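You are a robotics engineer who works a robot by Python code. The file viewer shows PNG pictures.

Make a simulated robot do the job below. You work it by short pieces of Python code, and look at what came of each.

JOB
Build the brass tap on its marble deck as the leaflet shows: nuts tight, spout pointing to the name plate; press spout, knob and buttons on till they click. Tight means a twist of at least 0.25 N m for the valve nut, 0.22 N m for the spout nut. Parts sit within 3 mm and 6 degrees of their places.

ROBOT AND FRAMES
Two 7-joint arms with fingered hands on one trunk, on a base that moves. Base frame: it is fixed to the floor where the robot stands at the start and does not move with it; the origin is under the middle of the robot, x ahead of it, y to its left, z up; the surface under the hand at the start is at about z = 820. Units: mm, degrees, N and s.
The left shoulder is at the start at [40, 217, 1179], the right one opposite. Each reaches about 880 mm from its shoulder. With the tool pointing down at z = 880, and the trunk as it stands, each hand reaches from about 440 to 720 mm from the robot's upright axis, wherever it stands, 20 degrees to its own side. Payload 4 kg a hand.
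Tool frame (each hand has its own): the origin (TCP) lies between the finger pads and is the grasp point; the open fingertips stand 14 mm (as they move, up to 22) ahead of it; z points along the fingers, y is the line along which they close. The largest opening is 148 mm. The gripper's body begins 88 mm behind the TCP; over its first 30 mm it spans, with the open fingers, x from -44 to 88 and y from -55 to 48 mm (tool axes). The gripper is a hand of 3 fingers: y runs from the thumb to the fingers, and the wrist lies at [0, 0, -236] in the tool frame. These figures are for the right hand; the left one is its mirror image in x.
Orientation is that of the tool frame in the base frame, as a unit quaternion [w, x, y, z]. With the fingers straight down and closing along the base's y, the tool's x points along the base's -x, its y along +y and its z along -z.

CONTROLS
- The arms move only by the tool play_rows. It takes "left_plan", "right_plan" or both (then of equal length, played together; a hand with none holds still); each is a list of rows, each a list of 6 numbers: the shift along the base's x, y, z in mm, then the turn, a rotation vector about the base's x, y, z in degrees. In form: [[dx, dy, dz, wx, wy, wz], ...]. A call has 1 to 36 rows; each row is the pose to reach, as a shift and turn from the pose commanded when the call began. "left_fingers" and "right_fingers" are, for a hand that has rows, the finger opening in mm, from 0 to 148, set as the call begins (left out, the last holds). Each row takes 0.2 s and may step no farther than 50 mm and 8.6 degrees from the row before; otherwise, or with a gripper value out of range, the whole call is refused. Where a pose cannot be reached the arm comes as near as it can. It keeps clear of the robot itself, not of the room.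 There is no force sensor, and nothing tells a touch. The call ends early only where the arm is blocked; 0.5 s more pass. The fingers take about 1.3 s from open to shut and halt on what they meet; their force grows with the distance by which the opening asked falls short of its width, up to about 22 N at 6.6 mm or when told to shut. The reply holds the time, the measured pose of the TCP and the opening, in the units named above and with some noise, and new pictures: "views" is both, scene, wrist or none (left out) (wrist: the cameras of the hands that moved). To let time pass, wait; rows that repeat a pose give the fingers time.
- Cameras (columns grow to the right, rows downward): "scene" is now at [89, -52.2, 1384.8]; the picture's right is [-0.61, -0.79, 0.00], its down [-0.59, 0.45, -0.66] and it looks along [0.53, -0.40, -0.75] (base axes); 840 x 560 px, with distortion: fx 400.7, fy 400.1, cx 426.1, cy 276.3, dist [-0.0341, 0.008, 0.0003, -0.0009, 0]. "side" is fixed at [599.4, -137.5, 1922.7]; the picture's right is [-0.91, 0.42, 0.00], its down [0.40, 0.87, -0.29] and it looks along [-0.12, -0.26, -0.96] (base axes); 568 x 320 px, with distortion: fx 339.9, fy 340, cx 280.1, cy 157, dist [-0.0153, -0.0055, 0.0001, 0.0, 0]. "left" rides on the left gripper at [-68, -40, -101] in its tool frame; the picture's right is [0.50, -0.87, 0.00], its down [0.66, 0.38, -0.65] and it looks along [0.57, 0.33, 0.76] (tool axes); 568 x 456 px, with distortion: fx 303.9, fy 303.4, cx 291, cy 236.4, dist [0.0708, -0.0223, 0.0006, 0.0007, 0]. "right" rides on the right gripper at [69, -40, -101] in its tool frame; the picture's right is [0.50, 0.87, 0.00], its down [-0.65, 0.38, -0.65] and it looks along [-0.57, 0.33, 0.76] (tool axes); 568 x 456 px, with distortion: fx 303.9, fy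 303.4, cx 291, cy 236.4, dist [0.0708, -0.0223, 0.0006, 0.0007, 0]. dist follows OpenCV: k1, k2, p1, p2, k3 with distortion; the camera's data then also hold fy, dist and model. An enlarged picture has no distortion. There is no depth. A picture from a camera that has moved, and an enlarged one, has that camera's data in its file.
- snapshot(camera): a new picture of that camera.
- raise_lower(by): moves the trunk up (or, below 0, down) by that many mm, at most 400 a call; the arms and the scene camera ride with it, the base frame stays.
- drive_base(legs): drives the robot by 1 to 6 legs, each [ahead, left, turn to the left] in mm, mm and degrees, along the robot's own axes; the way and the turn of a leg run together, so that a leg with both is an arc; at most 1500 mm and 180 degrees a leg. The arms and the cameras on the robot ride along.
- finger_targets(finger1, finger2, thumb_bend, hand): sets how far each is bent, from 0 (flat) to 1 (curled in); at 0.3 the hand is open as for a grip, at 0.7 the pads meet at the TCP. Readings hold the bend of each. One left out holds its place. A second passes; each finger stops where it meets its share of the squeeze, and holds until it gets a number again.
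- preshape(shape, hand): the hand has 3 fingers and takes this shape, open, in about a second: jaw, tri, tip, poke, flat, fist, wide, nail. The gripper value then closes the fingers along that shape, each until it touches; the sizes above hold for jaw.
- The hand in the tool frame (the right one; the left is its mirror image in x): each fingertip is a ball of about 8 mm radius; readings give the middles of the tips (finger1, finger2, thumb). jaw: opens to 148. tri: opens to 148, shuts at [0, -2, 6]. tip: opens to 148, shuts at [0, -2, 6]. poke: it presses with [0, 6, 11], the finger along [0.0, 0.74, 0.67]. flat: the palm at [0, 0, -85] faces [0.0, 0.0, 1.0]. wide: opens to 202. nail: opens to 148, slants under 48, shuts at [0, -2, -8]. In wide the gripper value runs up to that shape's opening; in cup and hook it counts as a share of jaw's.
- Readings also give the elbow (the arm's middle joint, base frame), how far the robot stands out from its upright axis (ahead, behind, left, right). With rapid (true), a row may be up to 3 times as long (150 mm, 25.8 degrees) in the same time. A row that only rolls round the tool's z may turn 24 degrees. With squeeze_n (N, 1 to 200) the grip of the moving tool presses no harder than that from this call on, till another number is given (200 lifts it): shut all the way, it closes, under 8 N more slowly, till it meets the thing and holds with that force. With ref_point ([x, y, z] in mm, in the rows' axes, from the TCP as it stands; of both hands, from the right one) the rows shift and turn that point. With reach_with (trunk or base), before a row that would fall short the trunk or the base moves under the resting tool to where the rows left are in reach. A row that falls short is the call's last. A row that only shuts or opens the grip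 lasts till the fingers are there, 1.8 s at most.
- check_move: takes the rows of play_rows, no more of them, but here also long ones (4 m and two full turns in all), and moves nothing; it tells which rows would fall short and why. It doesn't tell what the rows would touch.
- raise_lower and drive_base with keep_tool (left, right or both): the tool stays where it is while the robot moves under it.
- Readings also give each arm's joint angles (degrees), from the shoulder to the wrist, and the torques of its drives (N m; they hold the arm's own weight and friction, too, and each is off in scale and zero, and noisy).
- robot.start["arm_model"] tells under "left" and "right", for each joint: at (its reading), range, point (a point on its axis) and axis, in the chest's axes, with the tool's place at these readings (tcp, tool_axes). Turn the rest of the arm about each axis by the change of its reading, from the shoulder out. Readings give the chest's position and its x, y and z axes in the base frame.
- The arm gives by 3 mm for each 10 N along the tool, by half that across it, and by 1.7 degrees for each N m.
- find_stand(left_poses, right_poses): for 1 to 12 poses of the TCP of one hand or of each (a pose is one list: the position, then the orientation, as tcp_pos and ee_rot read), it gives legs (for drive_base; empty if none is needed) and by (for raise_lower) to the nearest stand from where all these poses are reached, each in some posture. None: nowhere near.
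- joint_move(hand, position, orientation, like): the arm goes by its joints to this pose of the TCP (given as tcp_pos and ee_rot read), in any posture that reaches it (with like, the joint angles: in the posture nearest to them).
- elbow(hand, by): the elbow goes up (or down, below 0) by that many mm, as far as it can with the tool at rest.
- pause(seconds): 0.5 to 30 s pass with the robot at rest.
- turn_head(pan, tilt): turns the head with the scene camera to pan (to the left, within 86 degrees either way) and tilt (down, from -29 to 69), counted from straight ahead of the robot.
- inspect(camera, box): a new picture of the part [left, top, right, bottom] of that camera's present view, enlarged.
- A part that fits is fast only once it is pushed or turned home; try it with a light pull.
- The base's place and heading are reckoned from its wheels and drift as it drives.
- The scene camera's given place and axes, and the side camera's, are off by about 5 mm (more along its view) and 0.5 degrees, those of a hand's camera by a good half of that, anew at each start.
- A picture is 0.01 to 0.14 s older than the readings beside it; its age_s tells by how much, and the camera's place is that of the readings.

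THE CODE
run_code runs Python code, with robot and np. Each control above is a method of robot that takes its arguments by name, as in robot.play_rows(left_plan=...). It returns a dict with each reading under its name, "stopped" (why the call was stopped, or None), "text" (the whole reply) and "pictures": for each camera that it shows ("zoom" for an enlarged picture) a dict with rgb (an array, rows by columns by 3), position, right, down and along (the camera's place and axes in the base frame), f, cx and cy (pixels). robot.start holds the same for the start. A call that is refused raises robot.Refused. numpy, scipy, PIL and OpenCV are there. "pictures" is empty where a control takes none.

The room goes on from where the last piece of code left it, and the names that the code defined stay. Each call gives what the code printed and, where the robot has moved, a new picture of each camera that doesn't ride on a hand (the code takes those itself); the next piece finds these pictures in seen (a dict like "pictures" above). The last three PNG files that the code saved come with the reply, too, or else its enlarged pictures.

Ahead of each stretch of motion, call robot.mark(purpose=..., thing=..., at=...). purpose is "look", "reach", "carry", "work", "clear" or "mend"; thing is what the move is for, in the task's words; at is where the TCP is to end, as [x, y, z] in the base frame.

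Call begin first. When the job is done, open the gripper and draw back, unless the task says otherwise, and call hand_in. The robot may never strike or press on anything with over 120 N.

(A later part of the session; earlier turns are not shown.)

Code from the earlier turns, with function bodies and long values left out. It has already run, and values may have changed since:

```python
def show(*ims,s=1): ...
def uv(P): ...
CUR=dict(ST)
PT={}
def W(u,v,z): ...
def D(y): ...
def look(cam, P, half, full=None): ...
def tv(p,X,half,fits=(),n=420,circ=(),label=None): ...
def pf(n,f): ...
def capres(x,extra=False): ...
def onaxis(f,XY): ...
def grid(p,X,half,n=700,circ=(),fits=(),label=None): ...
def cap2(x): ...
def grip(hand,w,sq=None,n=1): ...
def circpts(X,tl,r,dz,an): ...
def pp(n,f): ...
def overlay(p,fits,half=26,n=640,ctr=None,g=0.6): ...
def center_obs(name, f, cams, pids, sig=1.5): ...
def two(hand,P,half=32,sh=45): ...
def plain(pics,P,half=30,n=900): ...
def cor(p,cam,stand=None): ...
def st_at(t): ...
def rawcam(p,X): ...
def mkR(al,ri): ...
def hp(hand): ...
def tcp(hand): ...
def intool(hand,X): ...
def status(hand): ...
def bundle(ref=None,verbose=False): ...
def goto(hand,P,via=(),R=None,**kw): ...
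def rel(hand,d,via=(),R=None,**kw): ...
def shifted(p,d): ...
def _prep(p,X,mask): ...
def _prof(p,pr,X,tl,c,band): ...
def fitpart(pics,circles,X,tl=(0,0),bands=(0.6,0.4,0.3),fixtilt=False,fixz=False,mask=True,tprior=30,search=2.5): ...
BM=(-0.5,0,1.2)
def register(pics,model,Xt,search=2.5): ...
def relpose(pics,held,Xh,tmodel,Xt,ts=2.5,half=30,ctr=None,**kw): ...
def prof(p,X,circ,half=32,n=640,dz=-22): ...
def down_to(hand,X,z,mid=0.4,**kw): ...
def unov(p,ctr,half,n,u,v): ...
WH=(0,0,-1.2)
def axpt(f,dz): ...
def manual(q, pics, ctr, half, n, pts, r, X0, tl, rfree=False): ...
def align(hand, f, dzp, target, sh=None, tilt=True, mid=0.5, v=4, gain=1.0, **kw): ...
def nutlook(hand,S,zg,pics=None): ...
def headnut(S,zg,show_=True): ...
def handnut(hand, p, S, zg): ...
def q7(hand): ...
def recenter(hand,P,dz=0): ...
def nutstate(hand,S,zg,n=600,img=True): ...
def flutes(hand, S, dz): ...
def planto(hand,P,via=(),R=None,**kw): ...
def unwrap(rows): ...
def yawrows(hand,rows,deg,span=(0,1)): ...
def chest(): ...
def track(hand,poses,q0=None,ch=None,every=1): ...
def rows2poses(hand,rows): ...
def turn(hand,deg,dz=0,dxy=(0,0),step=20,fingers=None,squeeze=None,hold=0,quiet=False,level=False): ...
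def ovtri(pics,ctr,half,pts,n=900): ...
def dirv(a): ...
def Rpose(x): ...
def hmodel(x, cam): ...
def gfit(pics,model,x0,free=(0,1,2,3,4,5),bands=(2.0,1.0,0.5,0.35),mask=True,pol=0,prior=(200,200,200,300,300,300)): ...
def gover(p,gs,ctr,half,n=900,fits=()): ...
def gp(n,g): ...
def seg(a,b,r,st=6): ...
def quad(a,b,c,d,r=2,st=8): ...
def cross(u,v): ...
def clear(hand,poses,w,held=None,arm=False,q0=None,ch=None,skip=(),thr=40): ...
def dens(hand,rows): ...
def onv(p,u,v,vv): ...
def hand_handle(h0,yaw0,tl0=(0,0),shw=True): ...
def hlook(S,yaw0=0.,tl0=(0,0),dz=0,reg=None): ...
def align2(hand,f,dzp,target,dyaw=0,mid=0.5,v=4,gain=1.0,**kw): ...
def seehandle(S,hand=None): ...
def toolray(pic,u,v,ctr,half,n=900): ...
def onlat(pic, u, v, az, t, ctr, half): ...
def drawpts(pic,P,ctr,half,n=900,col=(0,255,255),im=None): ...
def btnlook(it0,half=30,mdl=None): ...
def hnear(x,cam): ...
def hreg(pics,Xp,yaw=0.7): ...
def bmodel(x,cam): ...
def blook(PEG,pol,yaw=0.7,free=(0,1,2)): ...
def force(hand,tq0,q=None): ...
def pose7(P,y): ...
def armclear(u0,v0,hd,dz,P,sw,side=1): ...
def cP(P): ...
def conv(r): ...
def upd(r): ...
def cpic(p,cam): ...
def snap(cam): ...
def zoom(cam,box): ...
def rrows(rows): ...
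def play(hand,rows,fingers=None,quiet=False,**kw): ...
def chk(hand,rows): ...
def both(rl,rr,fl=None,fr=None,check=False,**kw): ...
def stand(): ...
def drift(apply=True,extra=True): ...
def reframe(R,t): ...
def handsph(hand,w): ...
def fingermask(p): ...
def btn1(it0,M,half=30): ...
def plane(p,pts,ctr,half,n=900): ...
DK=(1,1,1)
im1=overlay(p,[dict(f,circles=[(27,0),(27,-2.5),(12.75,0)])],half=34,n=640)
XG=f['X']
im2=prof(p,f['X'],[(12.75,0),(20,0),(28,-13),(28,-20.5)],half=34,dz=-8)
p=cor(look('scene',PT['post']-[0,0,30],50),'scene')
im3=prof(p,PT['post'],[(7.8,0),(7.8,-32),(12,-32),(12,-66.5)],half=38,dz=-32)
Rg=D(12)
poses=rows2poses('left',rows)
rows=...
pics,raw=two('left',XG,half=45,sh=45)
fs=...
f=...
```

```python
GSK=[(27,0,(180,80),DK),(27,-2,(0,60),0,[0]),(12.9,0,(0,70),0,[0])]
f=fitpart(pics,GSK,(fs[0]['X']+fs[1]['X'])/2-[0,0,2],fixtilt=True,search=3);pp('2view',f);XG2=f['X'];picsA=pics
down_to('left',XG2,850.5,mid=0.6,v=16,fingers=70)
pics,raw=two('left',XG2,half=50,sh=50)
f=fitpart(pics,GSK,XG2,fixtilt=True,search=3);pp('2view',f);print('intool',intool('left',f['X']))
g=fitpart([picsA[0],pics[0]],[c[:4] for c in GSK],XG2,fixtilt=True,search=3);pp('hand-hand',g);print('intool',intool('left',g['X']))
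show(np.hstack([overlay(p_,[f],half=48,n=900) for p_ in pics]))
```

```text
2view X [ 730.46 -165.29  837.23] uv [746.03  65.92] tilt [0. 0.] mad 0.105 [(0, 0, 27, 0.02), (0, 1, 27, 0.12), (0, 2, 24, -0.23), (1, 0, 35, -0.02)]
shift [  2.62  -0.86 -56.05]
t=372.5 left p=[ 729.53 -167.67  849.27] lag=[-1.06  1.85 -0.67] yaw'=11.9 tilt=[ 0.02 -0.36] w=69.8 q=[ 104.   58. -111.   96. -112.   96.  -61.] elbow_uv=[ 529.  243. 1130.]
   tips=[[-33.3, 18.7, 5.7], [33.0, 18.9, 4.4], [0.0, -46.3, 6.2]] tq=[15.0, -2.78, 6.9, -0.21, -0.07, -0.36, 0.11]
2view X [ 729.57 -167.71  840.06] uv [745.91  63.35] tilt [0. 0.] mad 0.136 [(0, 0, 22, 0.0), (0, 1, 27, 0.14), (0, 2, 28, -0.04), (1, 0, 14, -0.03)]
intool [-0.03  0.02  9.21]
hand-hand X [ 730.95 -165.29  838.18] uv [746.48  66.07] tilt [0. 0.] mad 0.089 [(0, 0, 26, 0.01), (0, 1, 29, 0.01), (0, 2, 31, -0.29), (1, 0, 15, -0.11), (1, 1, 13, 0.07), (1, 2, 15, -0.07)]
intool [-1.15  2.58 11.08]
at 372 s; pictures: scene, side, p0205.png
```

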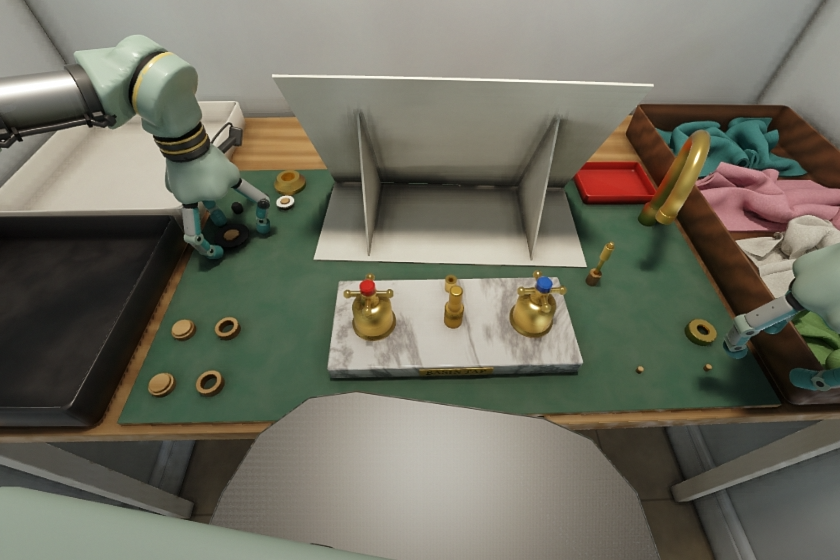

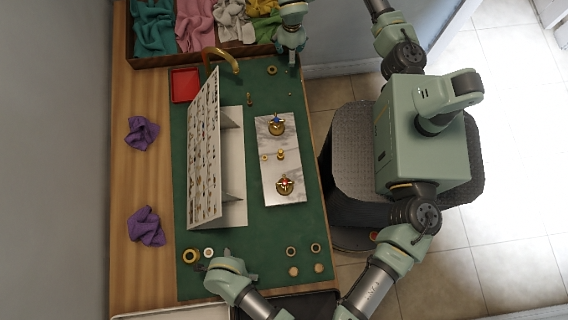

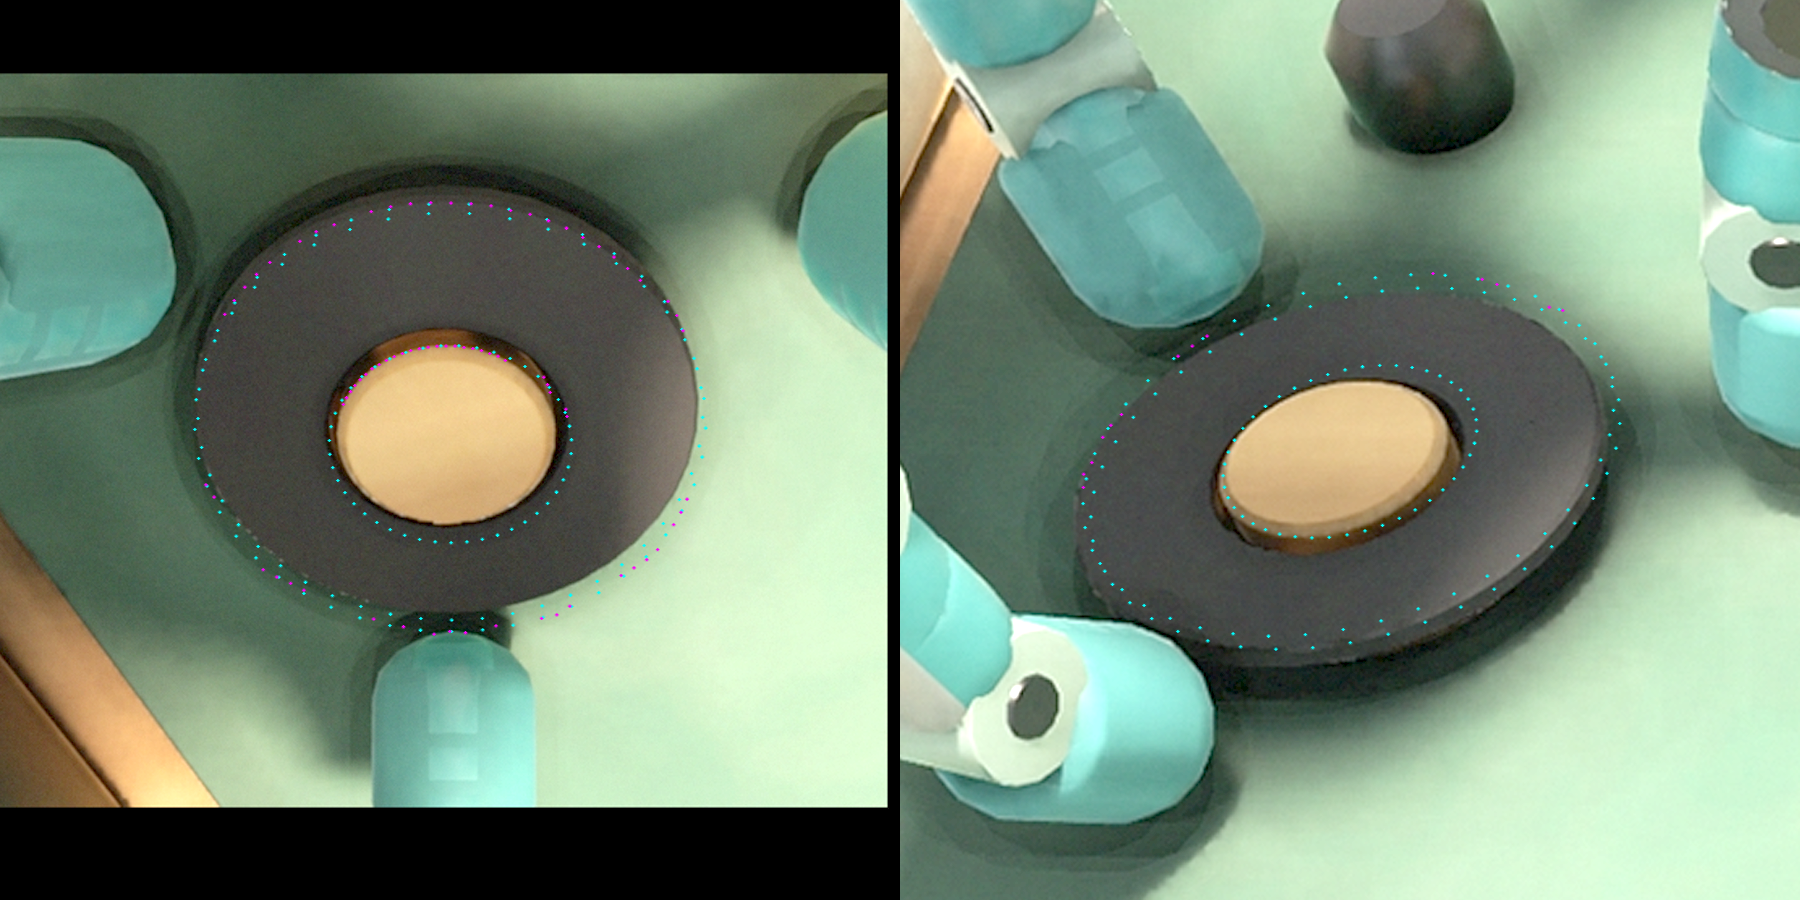

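```python
GSK=[(26.9,0,(180,85),(0,1.2,0)),(26.9,-2,(0,70),0),(12.9,0,(0,70),0,[0])]
X0=np.array([730.5,-166,837.3])
for i in range(2):
    f=fitpart([pics[i]],[c[:4] for c in GSK if len(c)<5 or i in c[4]],X0,fixtilt=True,fixz=True,search=0,bands=(1.2,0.8,0.5));pp('single',f)
f=fitpart(pics,GSK,X0,fixtilt=True,search=0,bands=(1.2,0.8,0.5));pp('2view',f);print('intool',intool('left',f['X']))
show(np.hstack([overlay(p_,[f],half=40,n=900) for p_ in pics]))
print(CUR['left_fingertips'])
```

```text
single X [ 730.28 -167.71  837.3 ] uv [746.59  63.56] tilt [0. 0.] mad 0.084 [(0, 0, 21, 0.04), (0, 1, 35, 0.06), (0, 2, 32, -0.23)]
single X [ 730.21 -165.68  837.3 ] uv [745.9   65.48] tilt [0. 0.] mad 0.120 [(0, 0, 34, 0.12), (0, 1, 26, 0.04)]
2view X [ 730.17 -165.76  837.33] uv [745.89  65.39] tilt [0. 0.] mad 0.221 [(0, 0, 16, -0.12), (0, 1, 24, 0.04), (0, 2, 28, -0.02), (1, 0, 34, 0.11), (1, 1, 26, 0.02)]
intool [-0.43  2.04 11.93]
[[-33.3, 18.7, 5.7], [33.0, 18.9, 4.4], [0.0, -46.3, 6.2]]
at 372 s; pictures: p0206.png
```

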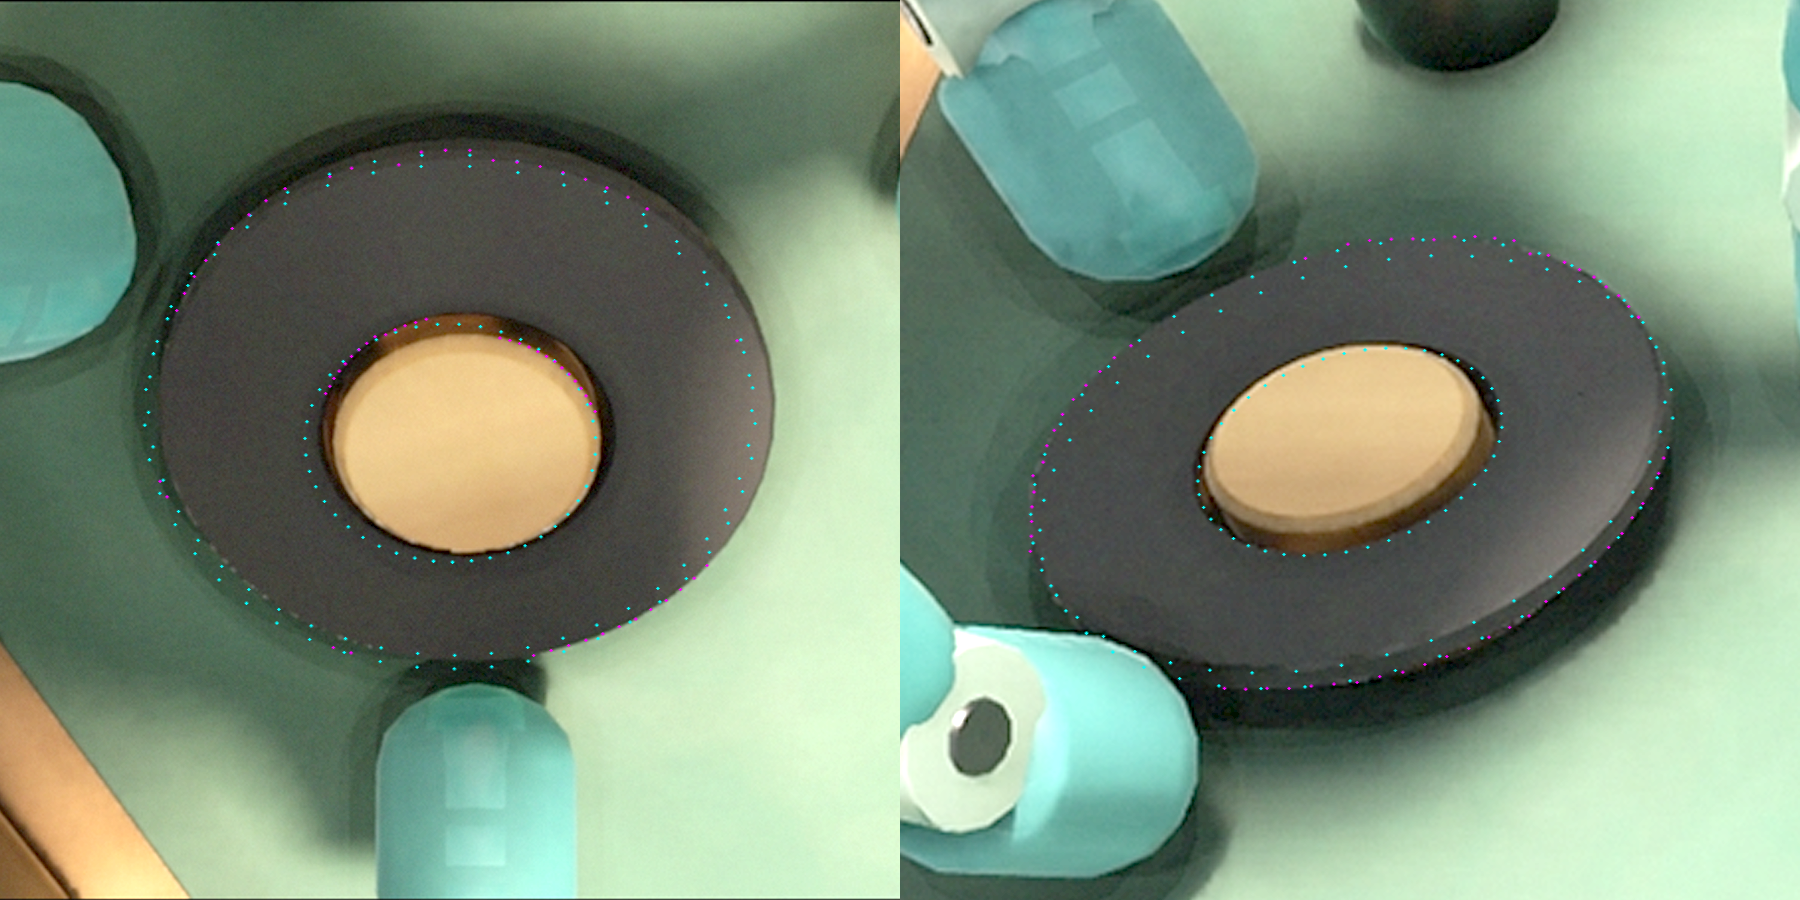

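```python
GH=[(26.9,0,(180,100),(0,1.2,0)),(26.9,-2,(0,60),0),(26.9,0,(0,50),0)]
for fz in (True,False):
    f=fitpart([pics[0]],GH[:2],[731,-167.6,837.3],fixtilt=True,fixz=fz,search=0,bands=(1.0,0.6,0.4));pp('hand',f);print('intool',intool('left',f['X']))
show(overlay(pics[0],[dict(f,circles=[(26.9,0),(26.9,-2),(12.75,0)])],half=36,n=1000))
```

```text
hand X [ 730.26 -167.76  837.3 ] uv [746.59  63.51] tilt [0. 0.] mad 0.042 [(0, 0, 25, 0.03), (0, 1, 30, 0.01)]
intool [-0.72  0.06 11.97]
hand X [ 730.43 -167.8   837.59] uv [746.76  63.52] tilt [0. 0.] mad 0.045 [(0, 0, 24, -0.0), (0, 1, 30, -0.01)]
intool [-0.89  0.04 11.69]
at 372 s; pictures: p0207.png
```

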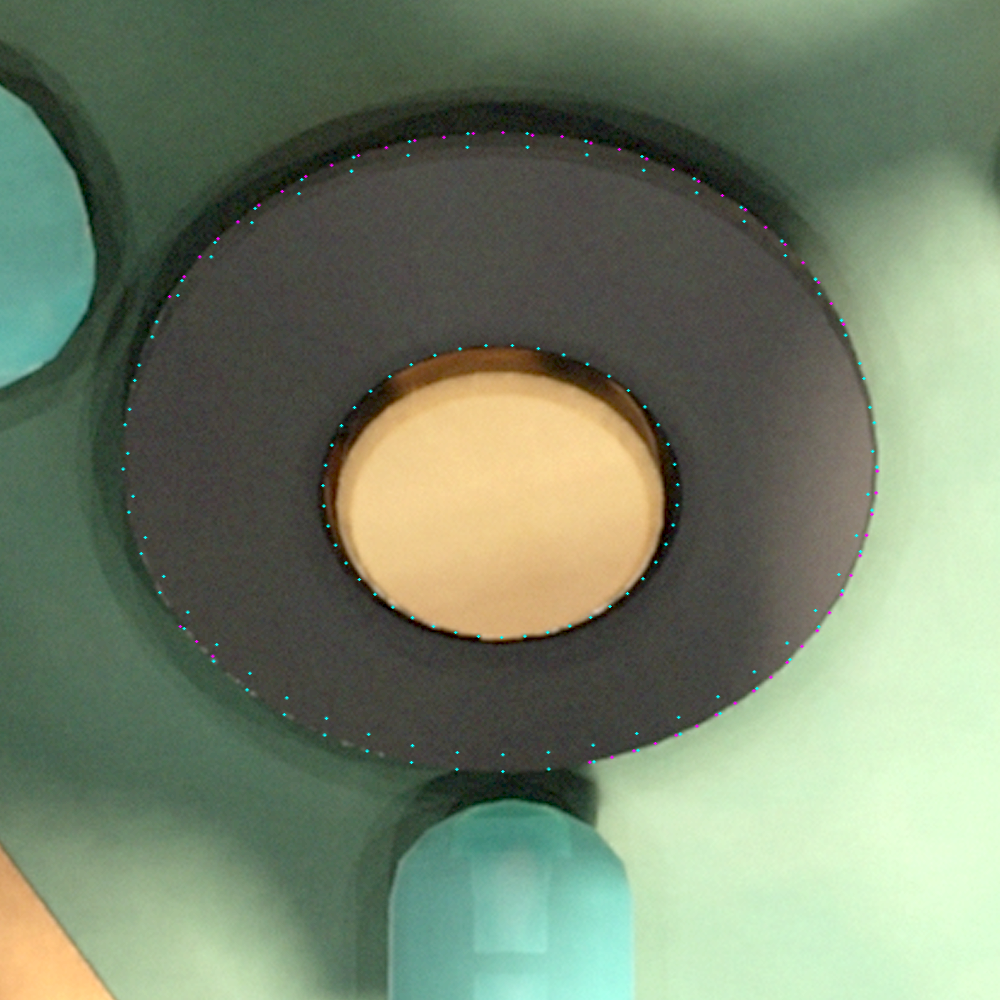

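```python
tq0=np.array(CUR['left_joint torques'])
play('left',[[0.4,0,-1.6,0,0,0],[0.6,0,-3.2,0,0,0]])
print('F',force('left',tq0))
grip('left',0,6)
def gsk1(it0):
    p,R=hp('left');X0=p+R@np.array(it0);a=cor(look('left',X0,48),'left');f=fitpart([a],GH[:2],X0,search=1.5,bands=(1.0,0.6,0.4));pp('hand',f);it=intool('left',f['X']);print('intool',it);return it,f,a
it,f,a=gsk1([0,0,8.5]);b=cor(look('scene',f['X'],50),'scene')
show(np.hstack([overlay(a,[f],half=42,n=900),overlay(b,[],ctr=f['X'],half=42,n=900)]))
```

```text
t=373.2 left p=[ 729.85 -167.25  846.41] lag=[ 0.63  1.14 -0.67] yaw'=11.9 tilt=[ 0.03 -0.31] w=69.7 q=[ 104.   57. -111.   95. -112.   95.  -61.] elbow_uv=[ 530.  242. 1131.]
   tips=[[-36.9, 21.1, 5.8], [36.6, 20.6, 5.4], [-0.1, -43.2, 6.4]] tq=[15.16, -3.14, 6.94, -0.66, -0.07, -0.34, 0.1]
F [ 0.01 -0.1  -0.35]
t=374.8 left p=[ 731.01 -166.16  845.08] lag=[-0.17  1.64 -0.57] yaw'=11.9 tilt=[ 0.03 -0.35] w=47.7 q=[ 104.   58. -111.   95. -112.   95.  -61.] elbow_uv=[ 531.  242. 1132.]
   tips=[[-26.9, 14.3, 5.9], [27.6, 16.3, 6.3], [0.1, -31.1, 6.5]] tq=[15.45, -2.91, 6.72, -0.39, -0.05, -0.37, 0.1]
hand X [ 731.87 -167.43  836.77] uv [748.02  64.32] tilt [0.25 0.09] mad 0.028 [(0, 0, 27, -0.01), (0, 1, 25, -0.01)]
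intool [-0.97 -1.12  8.32]
at 375 s; pictures: scene, side, p0208.png
```

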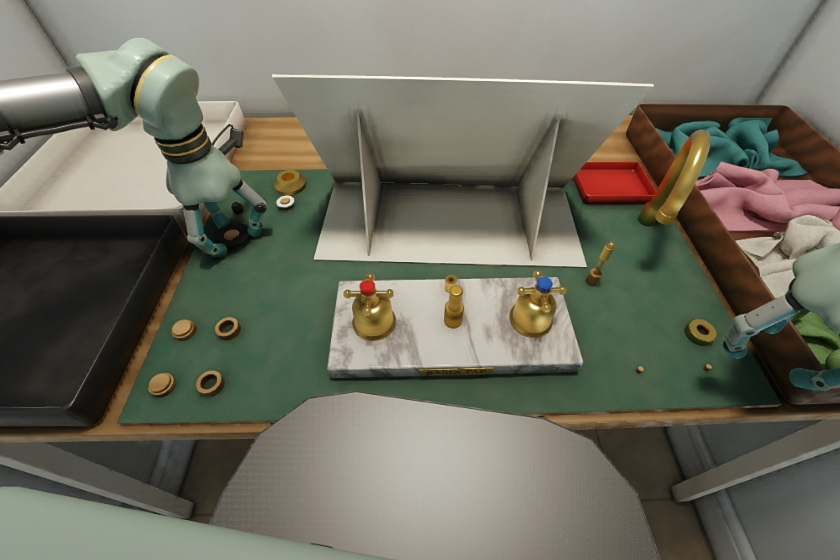

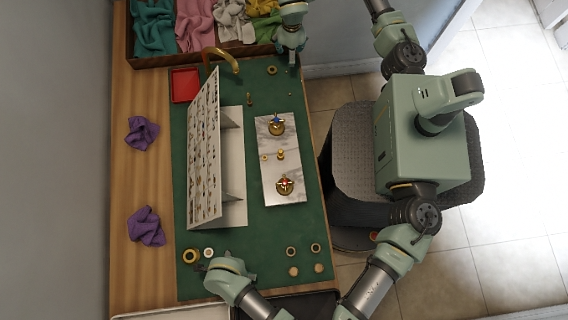

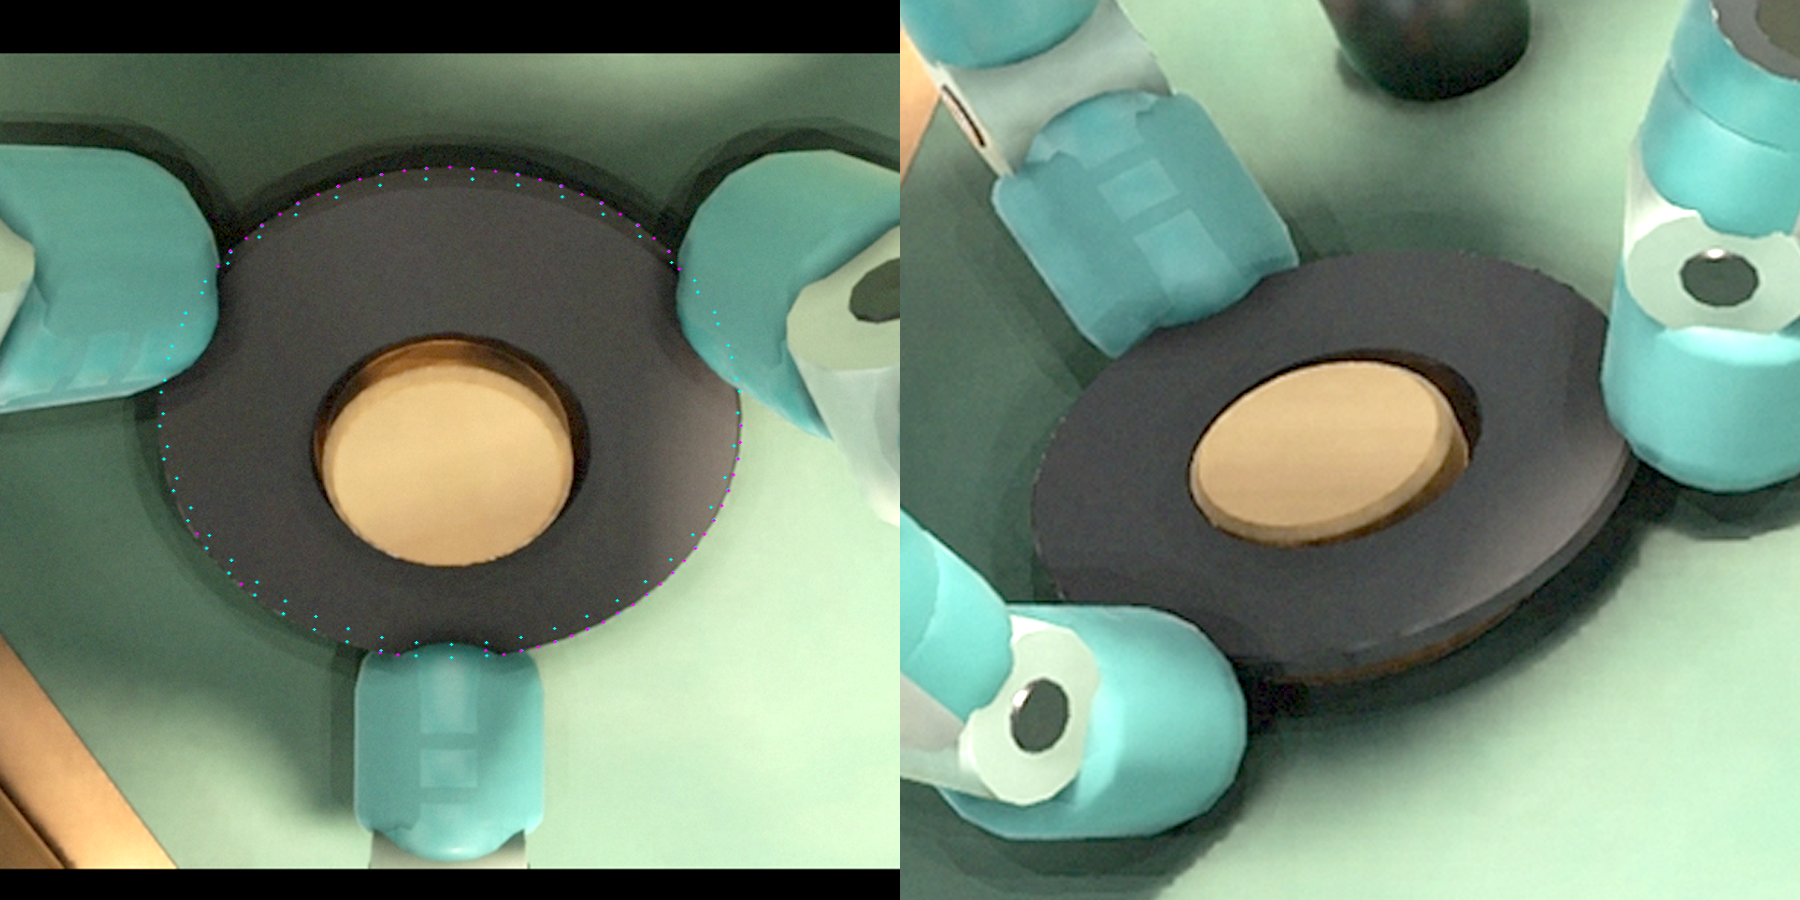

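```python
robot.mark(purpose='carry',thing='black gasket',at=[float(PT['post'][0]),float(PT['post'][1]),874.])
play('left',[[-0.3,0.3,z,0,0,0] for z in (2,5,10,17,25)])
it,f,a=gsk1(it);b=cor(look('scene',f['X'],50),'scene')
show(np.hstack([overlay(a,[f],half=42,n=900),overlay(b,[],ctr=f['X'],half=42,n=900)]))
Rg=D(30);tgt=np.r_[PT['post'][:2],0]-Rg@it;tgt[2]=938
rows=planto('left',tgt,via=[W(700,62,905),W(600,50,945),W(556,-60,966),W(560,-245,966)],R=Rg,v=22,blend=45,rspan=(0.15,0.9))
d=np.diff(np.r_[np.zeros((1,6)),rows],axis=0);print(len(rows),np.abs(d[:,2]).max())
poses=rows2poses('left',rows);b=clear('left',poses,48,arm=True,thr=60)
b=clear('left',[(np.r_[tgt[:2],z],Rg) for z in np.arange(938,872,-4)],50,thr=60)
b=clear('left',[(np.r_[tgt[:2],z],Rg) for z in np.arange(938,872,-4)],62,thr=60)
```

```text
t=376.2 left p=[ 730.88 -166.14  870.42] lag=[-0.96  2.25 -0.77] yaw'=11.9 tilt=[ 0.22 -0.41] w=48.0 q=[ 107.   58. -111.   95. -112.   98.  -63.] elbow_uv=[ 529.  240. 1140.]
   tips=[[-26.9, 14.3, 5.9], [27.6, 16.3, 6.3], [0.1, -31.1, 6.5]] tq=[15.81, -3.6, 6.82, -0.93, -0.02, -0.17, 0.01]
hand X [ 732.1  -167.54  862.6 ] uv [748.27  64.28] tilt [-0.24 -0.11] mad 0.029 [(0, 0, 35, 0.01), (0, 1, 21, -0.01)]
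intool [-1.32 -1.22  7.83]
25 12.398577107945584
{'leaflet': (59.3, 21, [653, -248, 1081]), 'blacktray': (44.0, 0, [775, 95, 881]), 'valveL': (15.3, 16, [573, -172, 957]), 'post': (16.8, 22, [580, -295, 941]), 'guide': (57.8, 24, [582, -245, 928]), 'valveR': (31.9, 24, [584, -312, 934])}
{'valveL': (20.3, 16, [596, -220, 915]), 'post': (16.6, 14, [583, -308, 872]), 'guide': (28.8, 15, [583, -308, 868]), 'valveR': (20.6, 16, [596, -331, 915]), 'deck': (0.1, 16, [526, -276, 864])}
{'valveL': (20.2, 14, [598, -217, 915]), 'post': (22.6, 14, [586, -314, 872]), 'guide': (30.5, 16, [586, -314, 864]), 'valveR': (20.4, 14, [598, -334, 915]), 'deck': (0.1, 16, [520, -276, 864])}
at 376 s; pictures: scene, side, p0209.png
```

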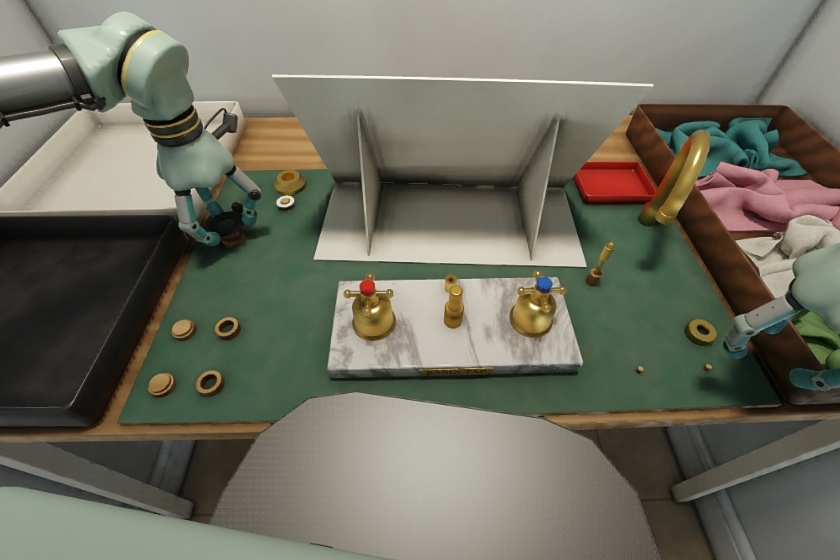

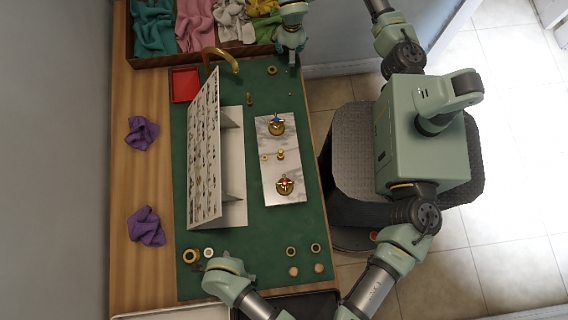

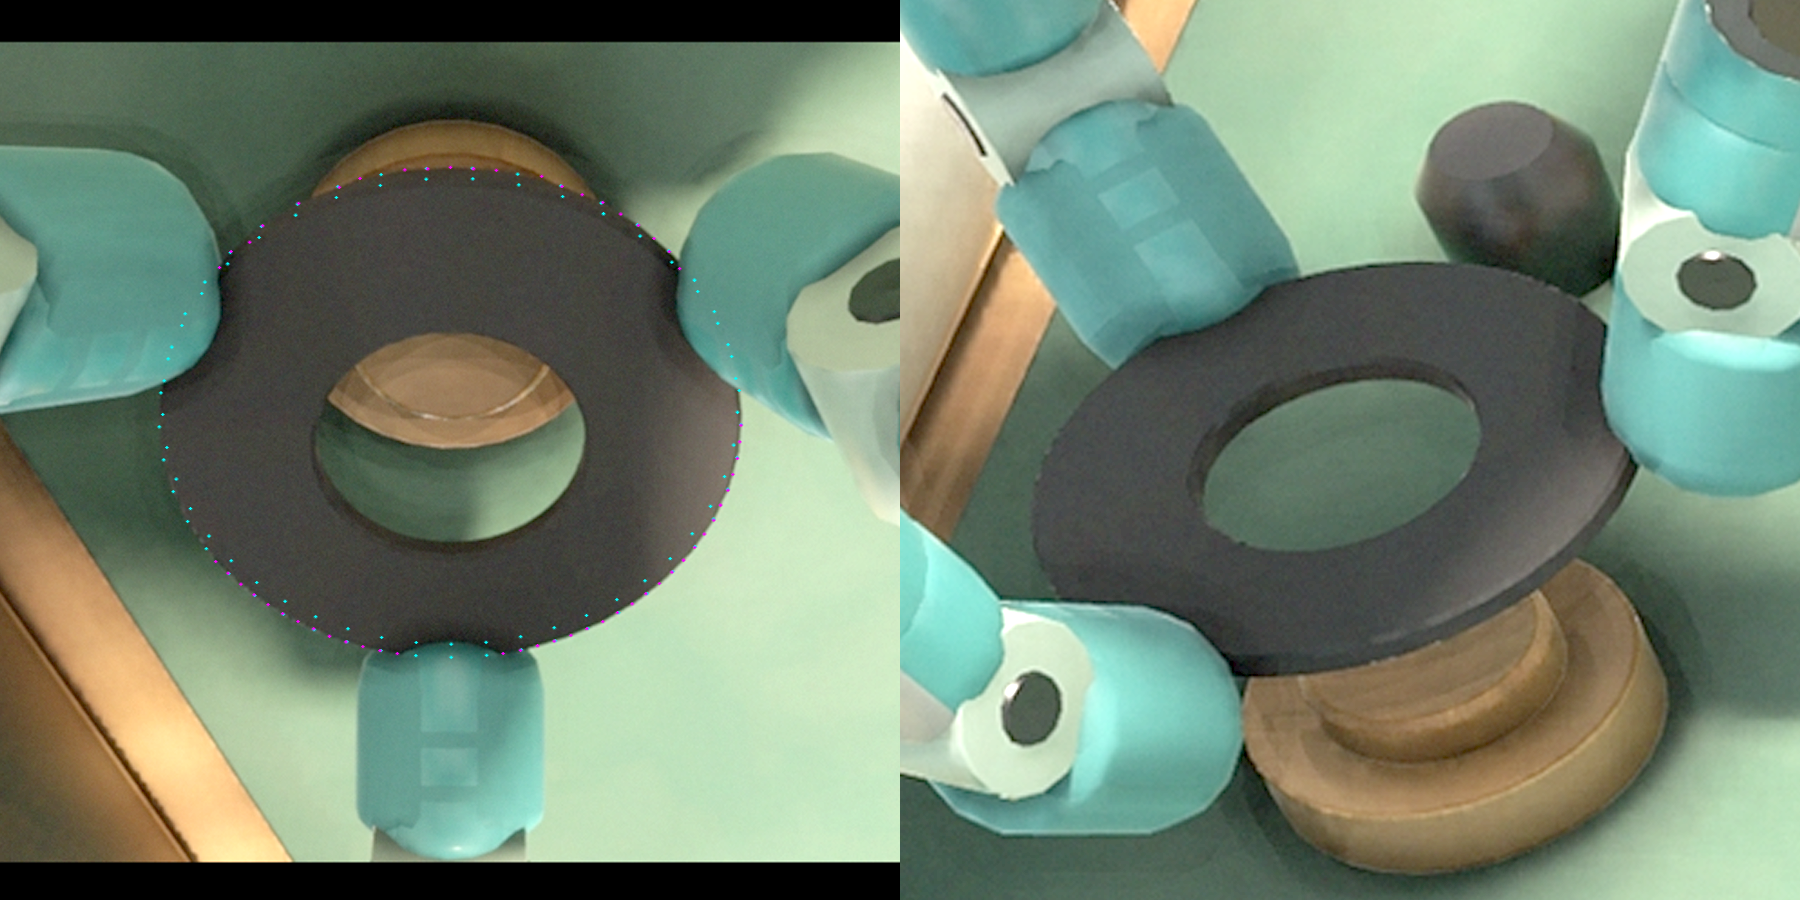

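```python
play('left',rows)
it,f,a=gsk1(it);Xp=PT['post'];b=cor(look('scene',Xp-[0,0,20],60),'scene');a2=cor(look('left',Xp-[0,0,25],60),'left')
PC=[(7.8,-1.5),(6.3,0),(7.8,-32),(12,-33),(12,-66.5)]
show(np.hstack([overlay(p_,[f,dict(X=Xp,tl=np.zeros(2),circles=PC)],ctr=Xp-[0,0,22],half=50,n=900) for p_ in (a2,b)]))
```

```text
t=381.8 left p=[ 451.49 -434.58  939.97] lag=[-0.41  1.93 -0.76] yaw'=29.9 tilt=[ 0.29 -0.34] w=47.7 q=[ 108.   15.  -94.  115. -105.  101.   17.] elbow_uv=[ 616.    2. 1198.]
   tips=[[-26.6, 15.8, 5.9], [27.6, 16.3, 6.3], [0.1, -31.1, 6.5]] tq=[16.2, 0.94, 6.34, -1.04, -0.15, -0.29, 0.11]
hand X [ 452.7  -435.4   931.71] uv [ 564.13 -276.17] tilt [-0.2   0.05] mad 0.021 [(0, 0, 29, -0.02), (0, 1, 25, 0.02)]
intool [-0.98 -1.    8.27]
at 382 s; pictures: scene, side, p0210.png
```

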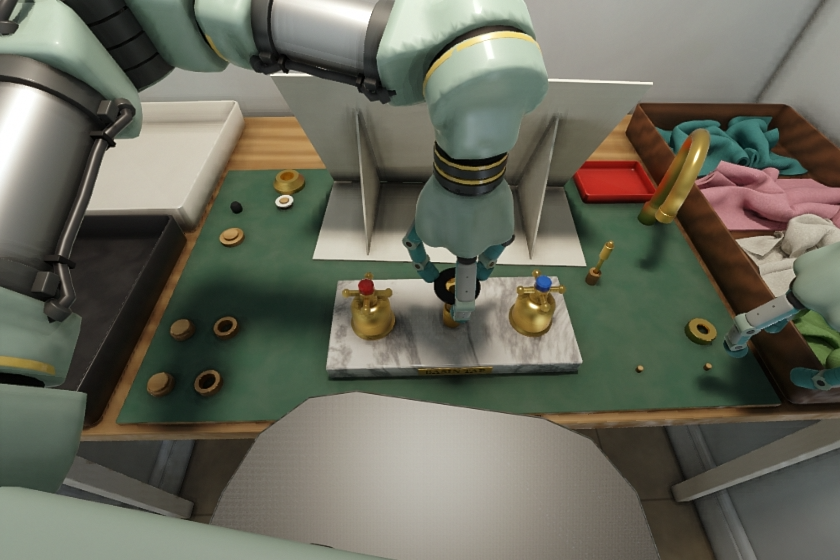

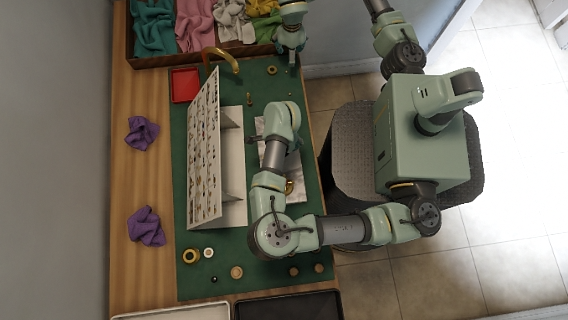

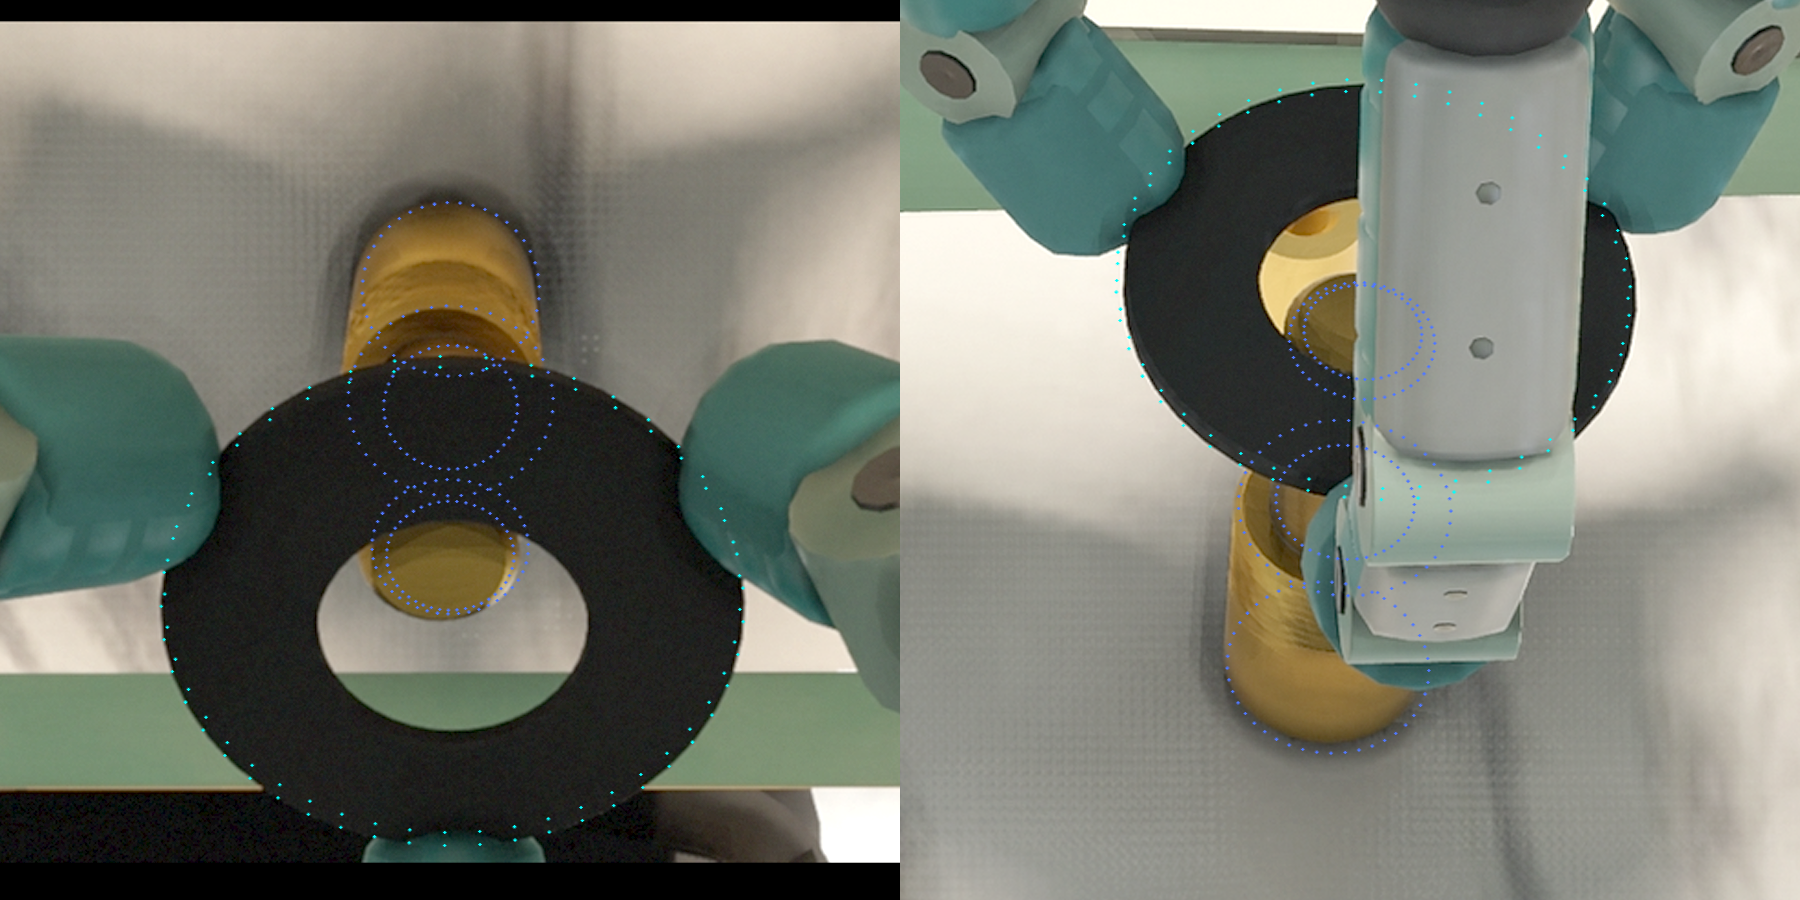

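```python
def postmodel(): return [(12,-67.5,(0,70),0),(8,-1.5,(180,70),0)]
pics=[a2,b]
g=fitpart([a2],[(6.5,0,(180,80),0)],Xp+[0,1,1],fixtilt=True,fixz=True,search=2.5);pp('top hand',g)
g2=fitpart([a2],[(12,-67.5,(0,70),BM)],Xp+[0,1,1],fixtilt=True,fixz=True,search=2.5);pp('base hand',g2)
g3=fitpart([b],[(12,-67.5,(0,60),BM)],Xp+[0,1,1],fixtilt=True,fixz=True,search=2.5);pp('base scene',g3)
g4=fitpart([b],[(8,-1.5,(-110,40),0)],Xp+[0,1,1],fixtilt=True,fixz=True,search=2.5);pp('top scene',g4)
f2=fitpart([b],[(26.9,0,(180,100),DK)],f['X'],fixtilt=True,fixz=True,search=2.5);pp('gasket scene',f2)
show(np.hstack([overlay(a2,[g,g2],ctr=Xp-[0,0,22],half=30,n=900),overlay(b,[g3,g4,f2],ctr=Xp-[0,0,22],half=40,n=900)]))
```

```text
top hand X [ 454.03 -434.25  920.98] uv [ 565.04 -274.67] tilt [0. 0.] mad 0.086 [(0, 0, 40, 0.04)]
base hand X [ 454.67 -435.13  920.98] uv [ 565.93 -275.31] tilt [0. 0.] mad 0.067 [(0, 0, 28, -0.0)]
base scene X [ 455.65 -435.74  920.98] uv [ 567.04 -275.59] tilt [0. 0.] mad 0.045 [(0, 0, 30, -0.0)]
top scene X [ 454.46 -435.21  920.98] uv [ 565.74 -275.45] tilt [0. 0.] mad 0.056 [(0, 0, 18, -0.03)]
gasket scene X [ 451.92 -435.73  931.71] uv [ 563.49 -276.72] tilt [0. 0.] mad 0.032 [(0, 0, 23, -0.02)]
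at 382 s; pictures: p0211.png
```

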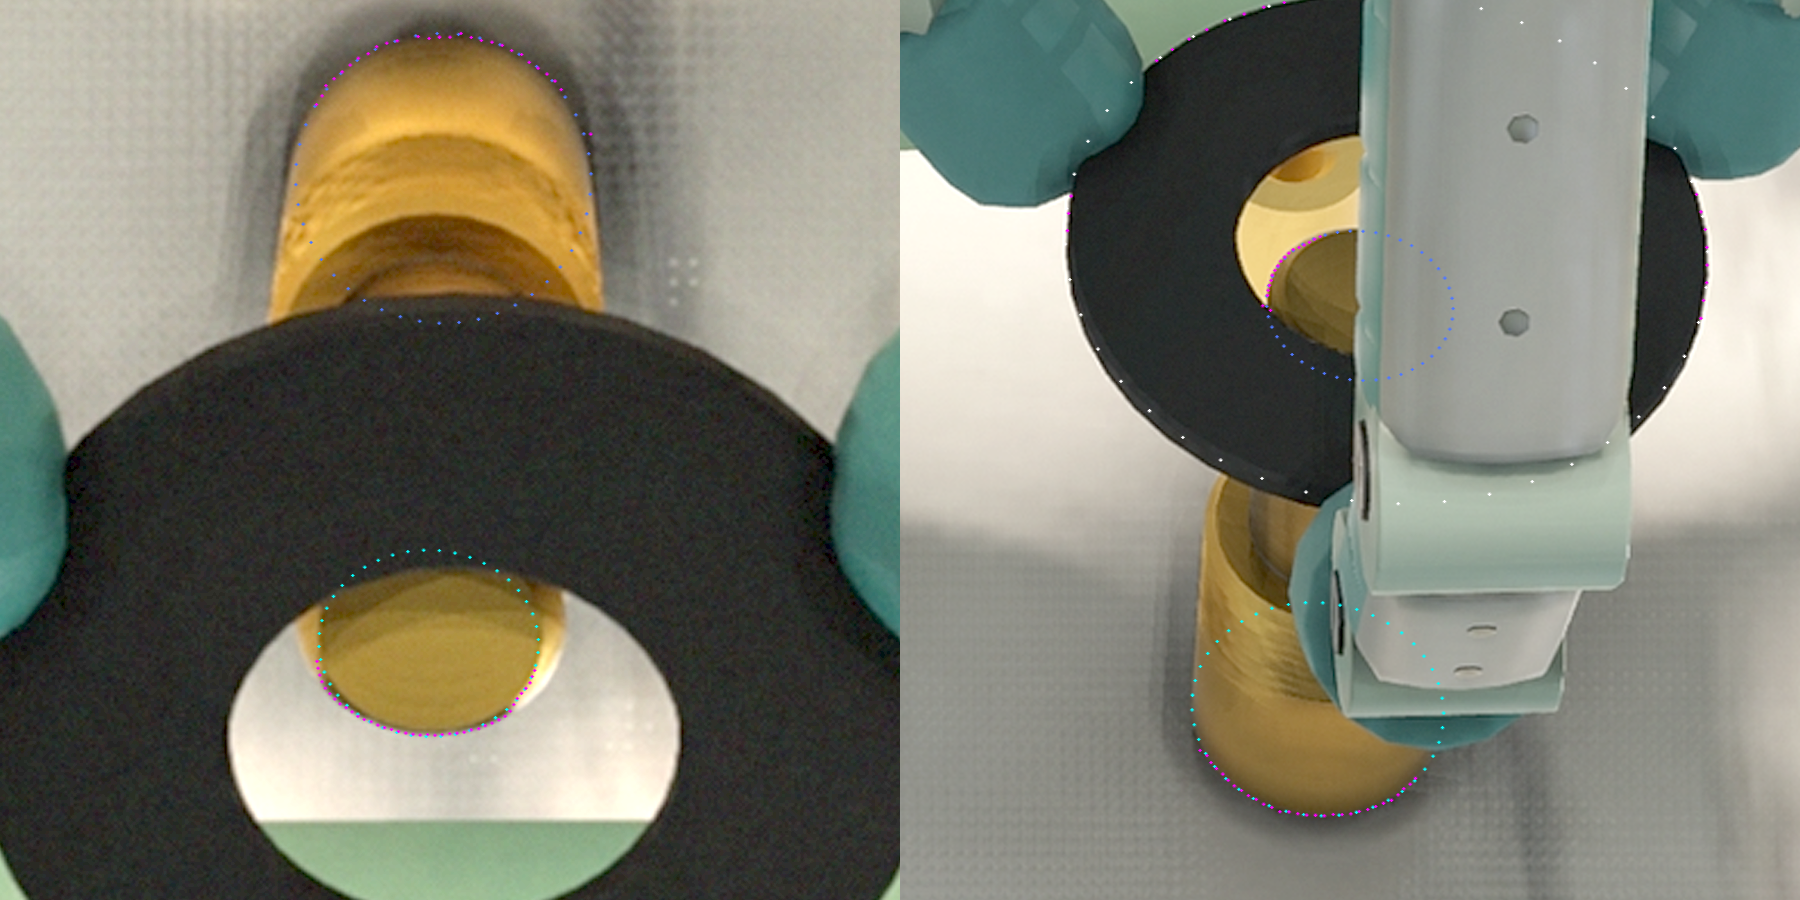

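```python
POST=np.array([454.3,-434.8,921.0])
rel('left',[1.9,0.85,-38],via=[[1.9,0.85,-8]],v=10,blend=5)
def gpost(it):
    p,R=hp('left');X0=p+R@it;c=np.r_[POST[:2],(X0[2]+921)/2]
    pics,raw=two('left',c,half=52,sh=55)
    f=fitpart([pics[0]],GH[:2],X0,fixtilt=True,fixz=True,search=1.5,bands=(1.0,0.6,0.4));f2=fitpart([pics[1]],[(26.9,0,(180,100),DK)],f['X'],fixtilt=True,fixz=True,search=2.5)
    g=fitpart([pics[0]],[(6.5,0,(180,80),0)],POST,fixtilt=True,fixz=True,search=2.5);g2=fitpart([pics[1]],[(8,-1.5,(-120,50),0)],POST,fixtilt=True,fixz=True,search=2.5)
    print('post-gasket hand',(g['X']-f['X']).round(2),'scene',(g2['X']-f2['X']).round(2),'z',X0[2],[round(x['mad'],2) for x in (f,f2,g,g2)])
    show(np.hstack([overlay(pics[0],[f,g],ctr=c,half=36,n=900),overlay(pics[1],[f2,g2],ctr=c,half=40,n=900)]))
gpost(it)
```

```text
t=384.1 left p=[ 454.36 -433.81  901.52] lag=[-0.21  1.88  0.24] yaw'=30.1 tilt=[ 0.3 -0.2] w=47.7 q=[ 104.   16.  -97.  116. -109.   98.   19.] elbow_uv=[ 621.   -4. 1178.]
   tips=[[-26.6, 15.8, 5.9], [27.6, 16.3, 6.3], [0.1, -31.1, 6.5]] tq=[16.28, 0.41, 6.33, -0.54, -0.14, -0.31, 0.13]
post-gasket hand [-0.29 -0.71 27.75] scene [ 0.47 -1.04 27.75] z 893.2524056771098 [0.05, 0.03, 0.04, 0.04]
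at 384 s; pictures: scene, side, p0212.png
```

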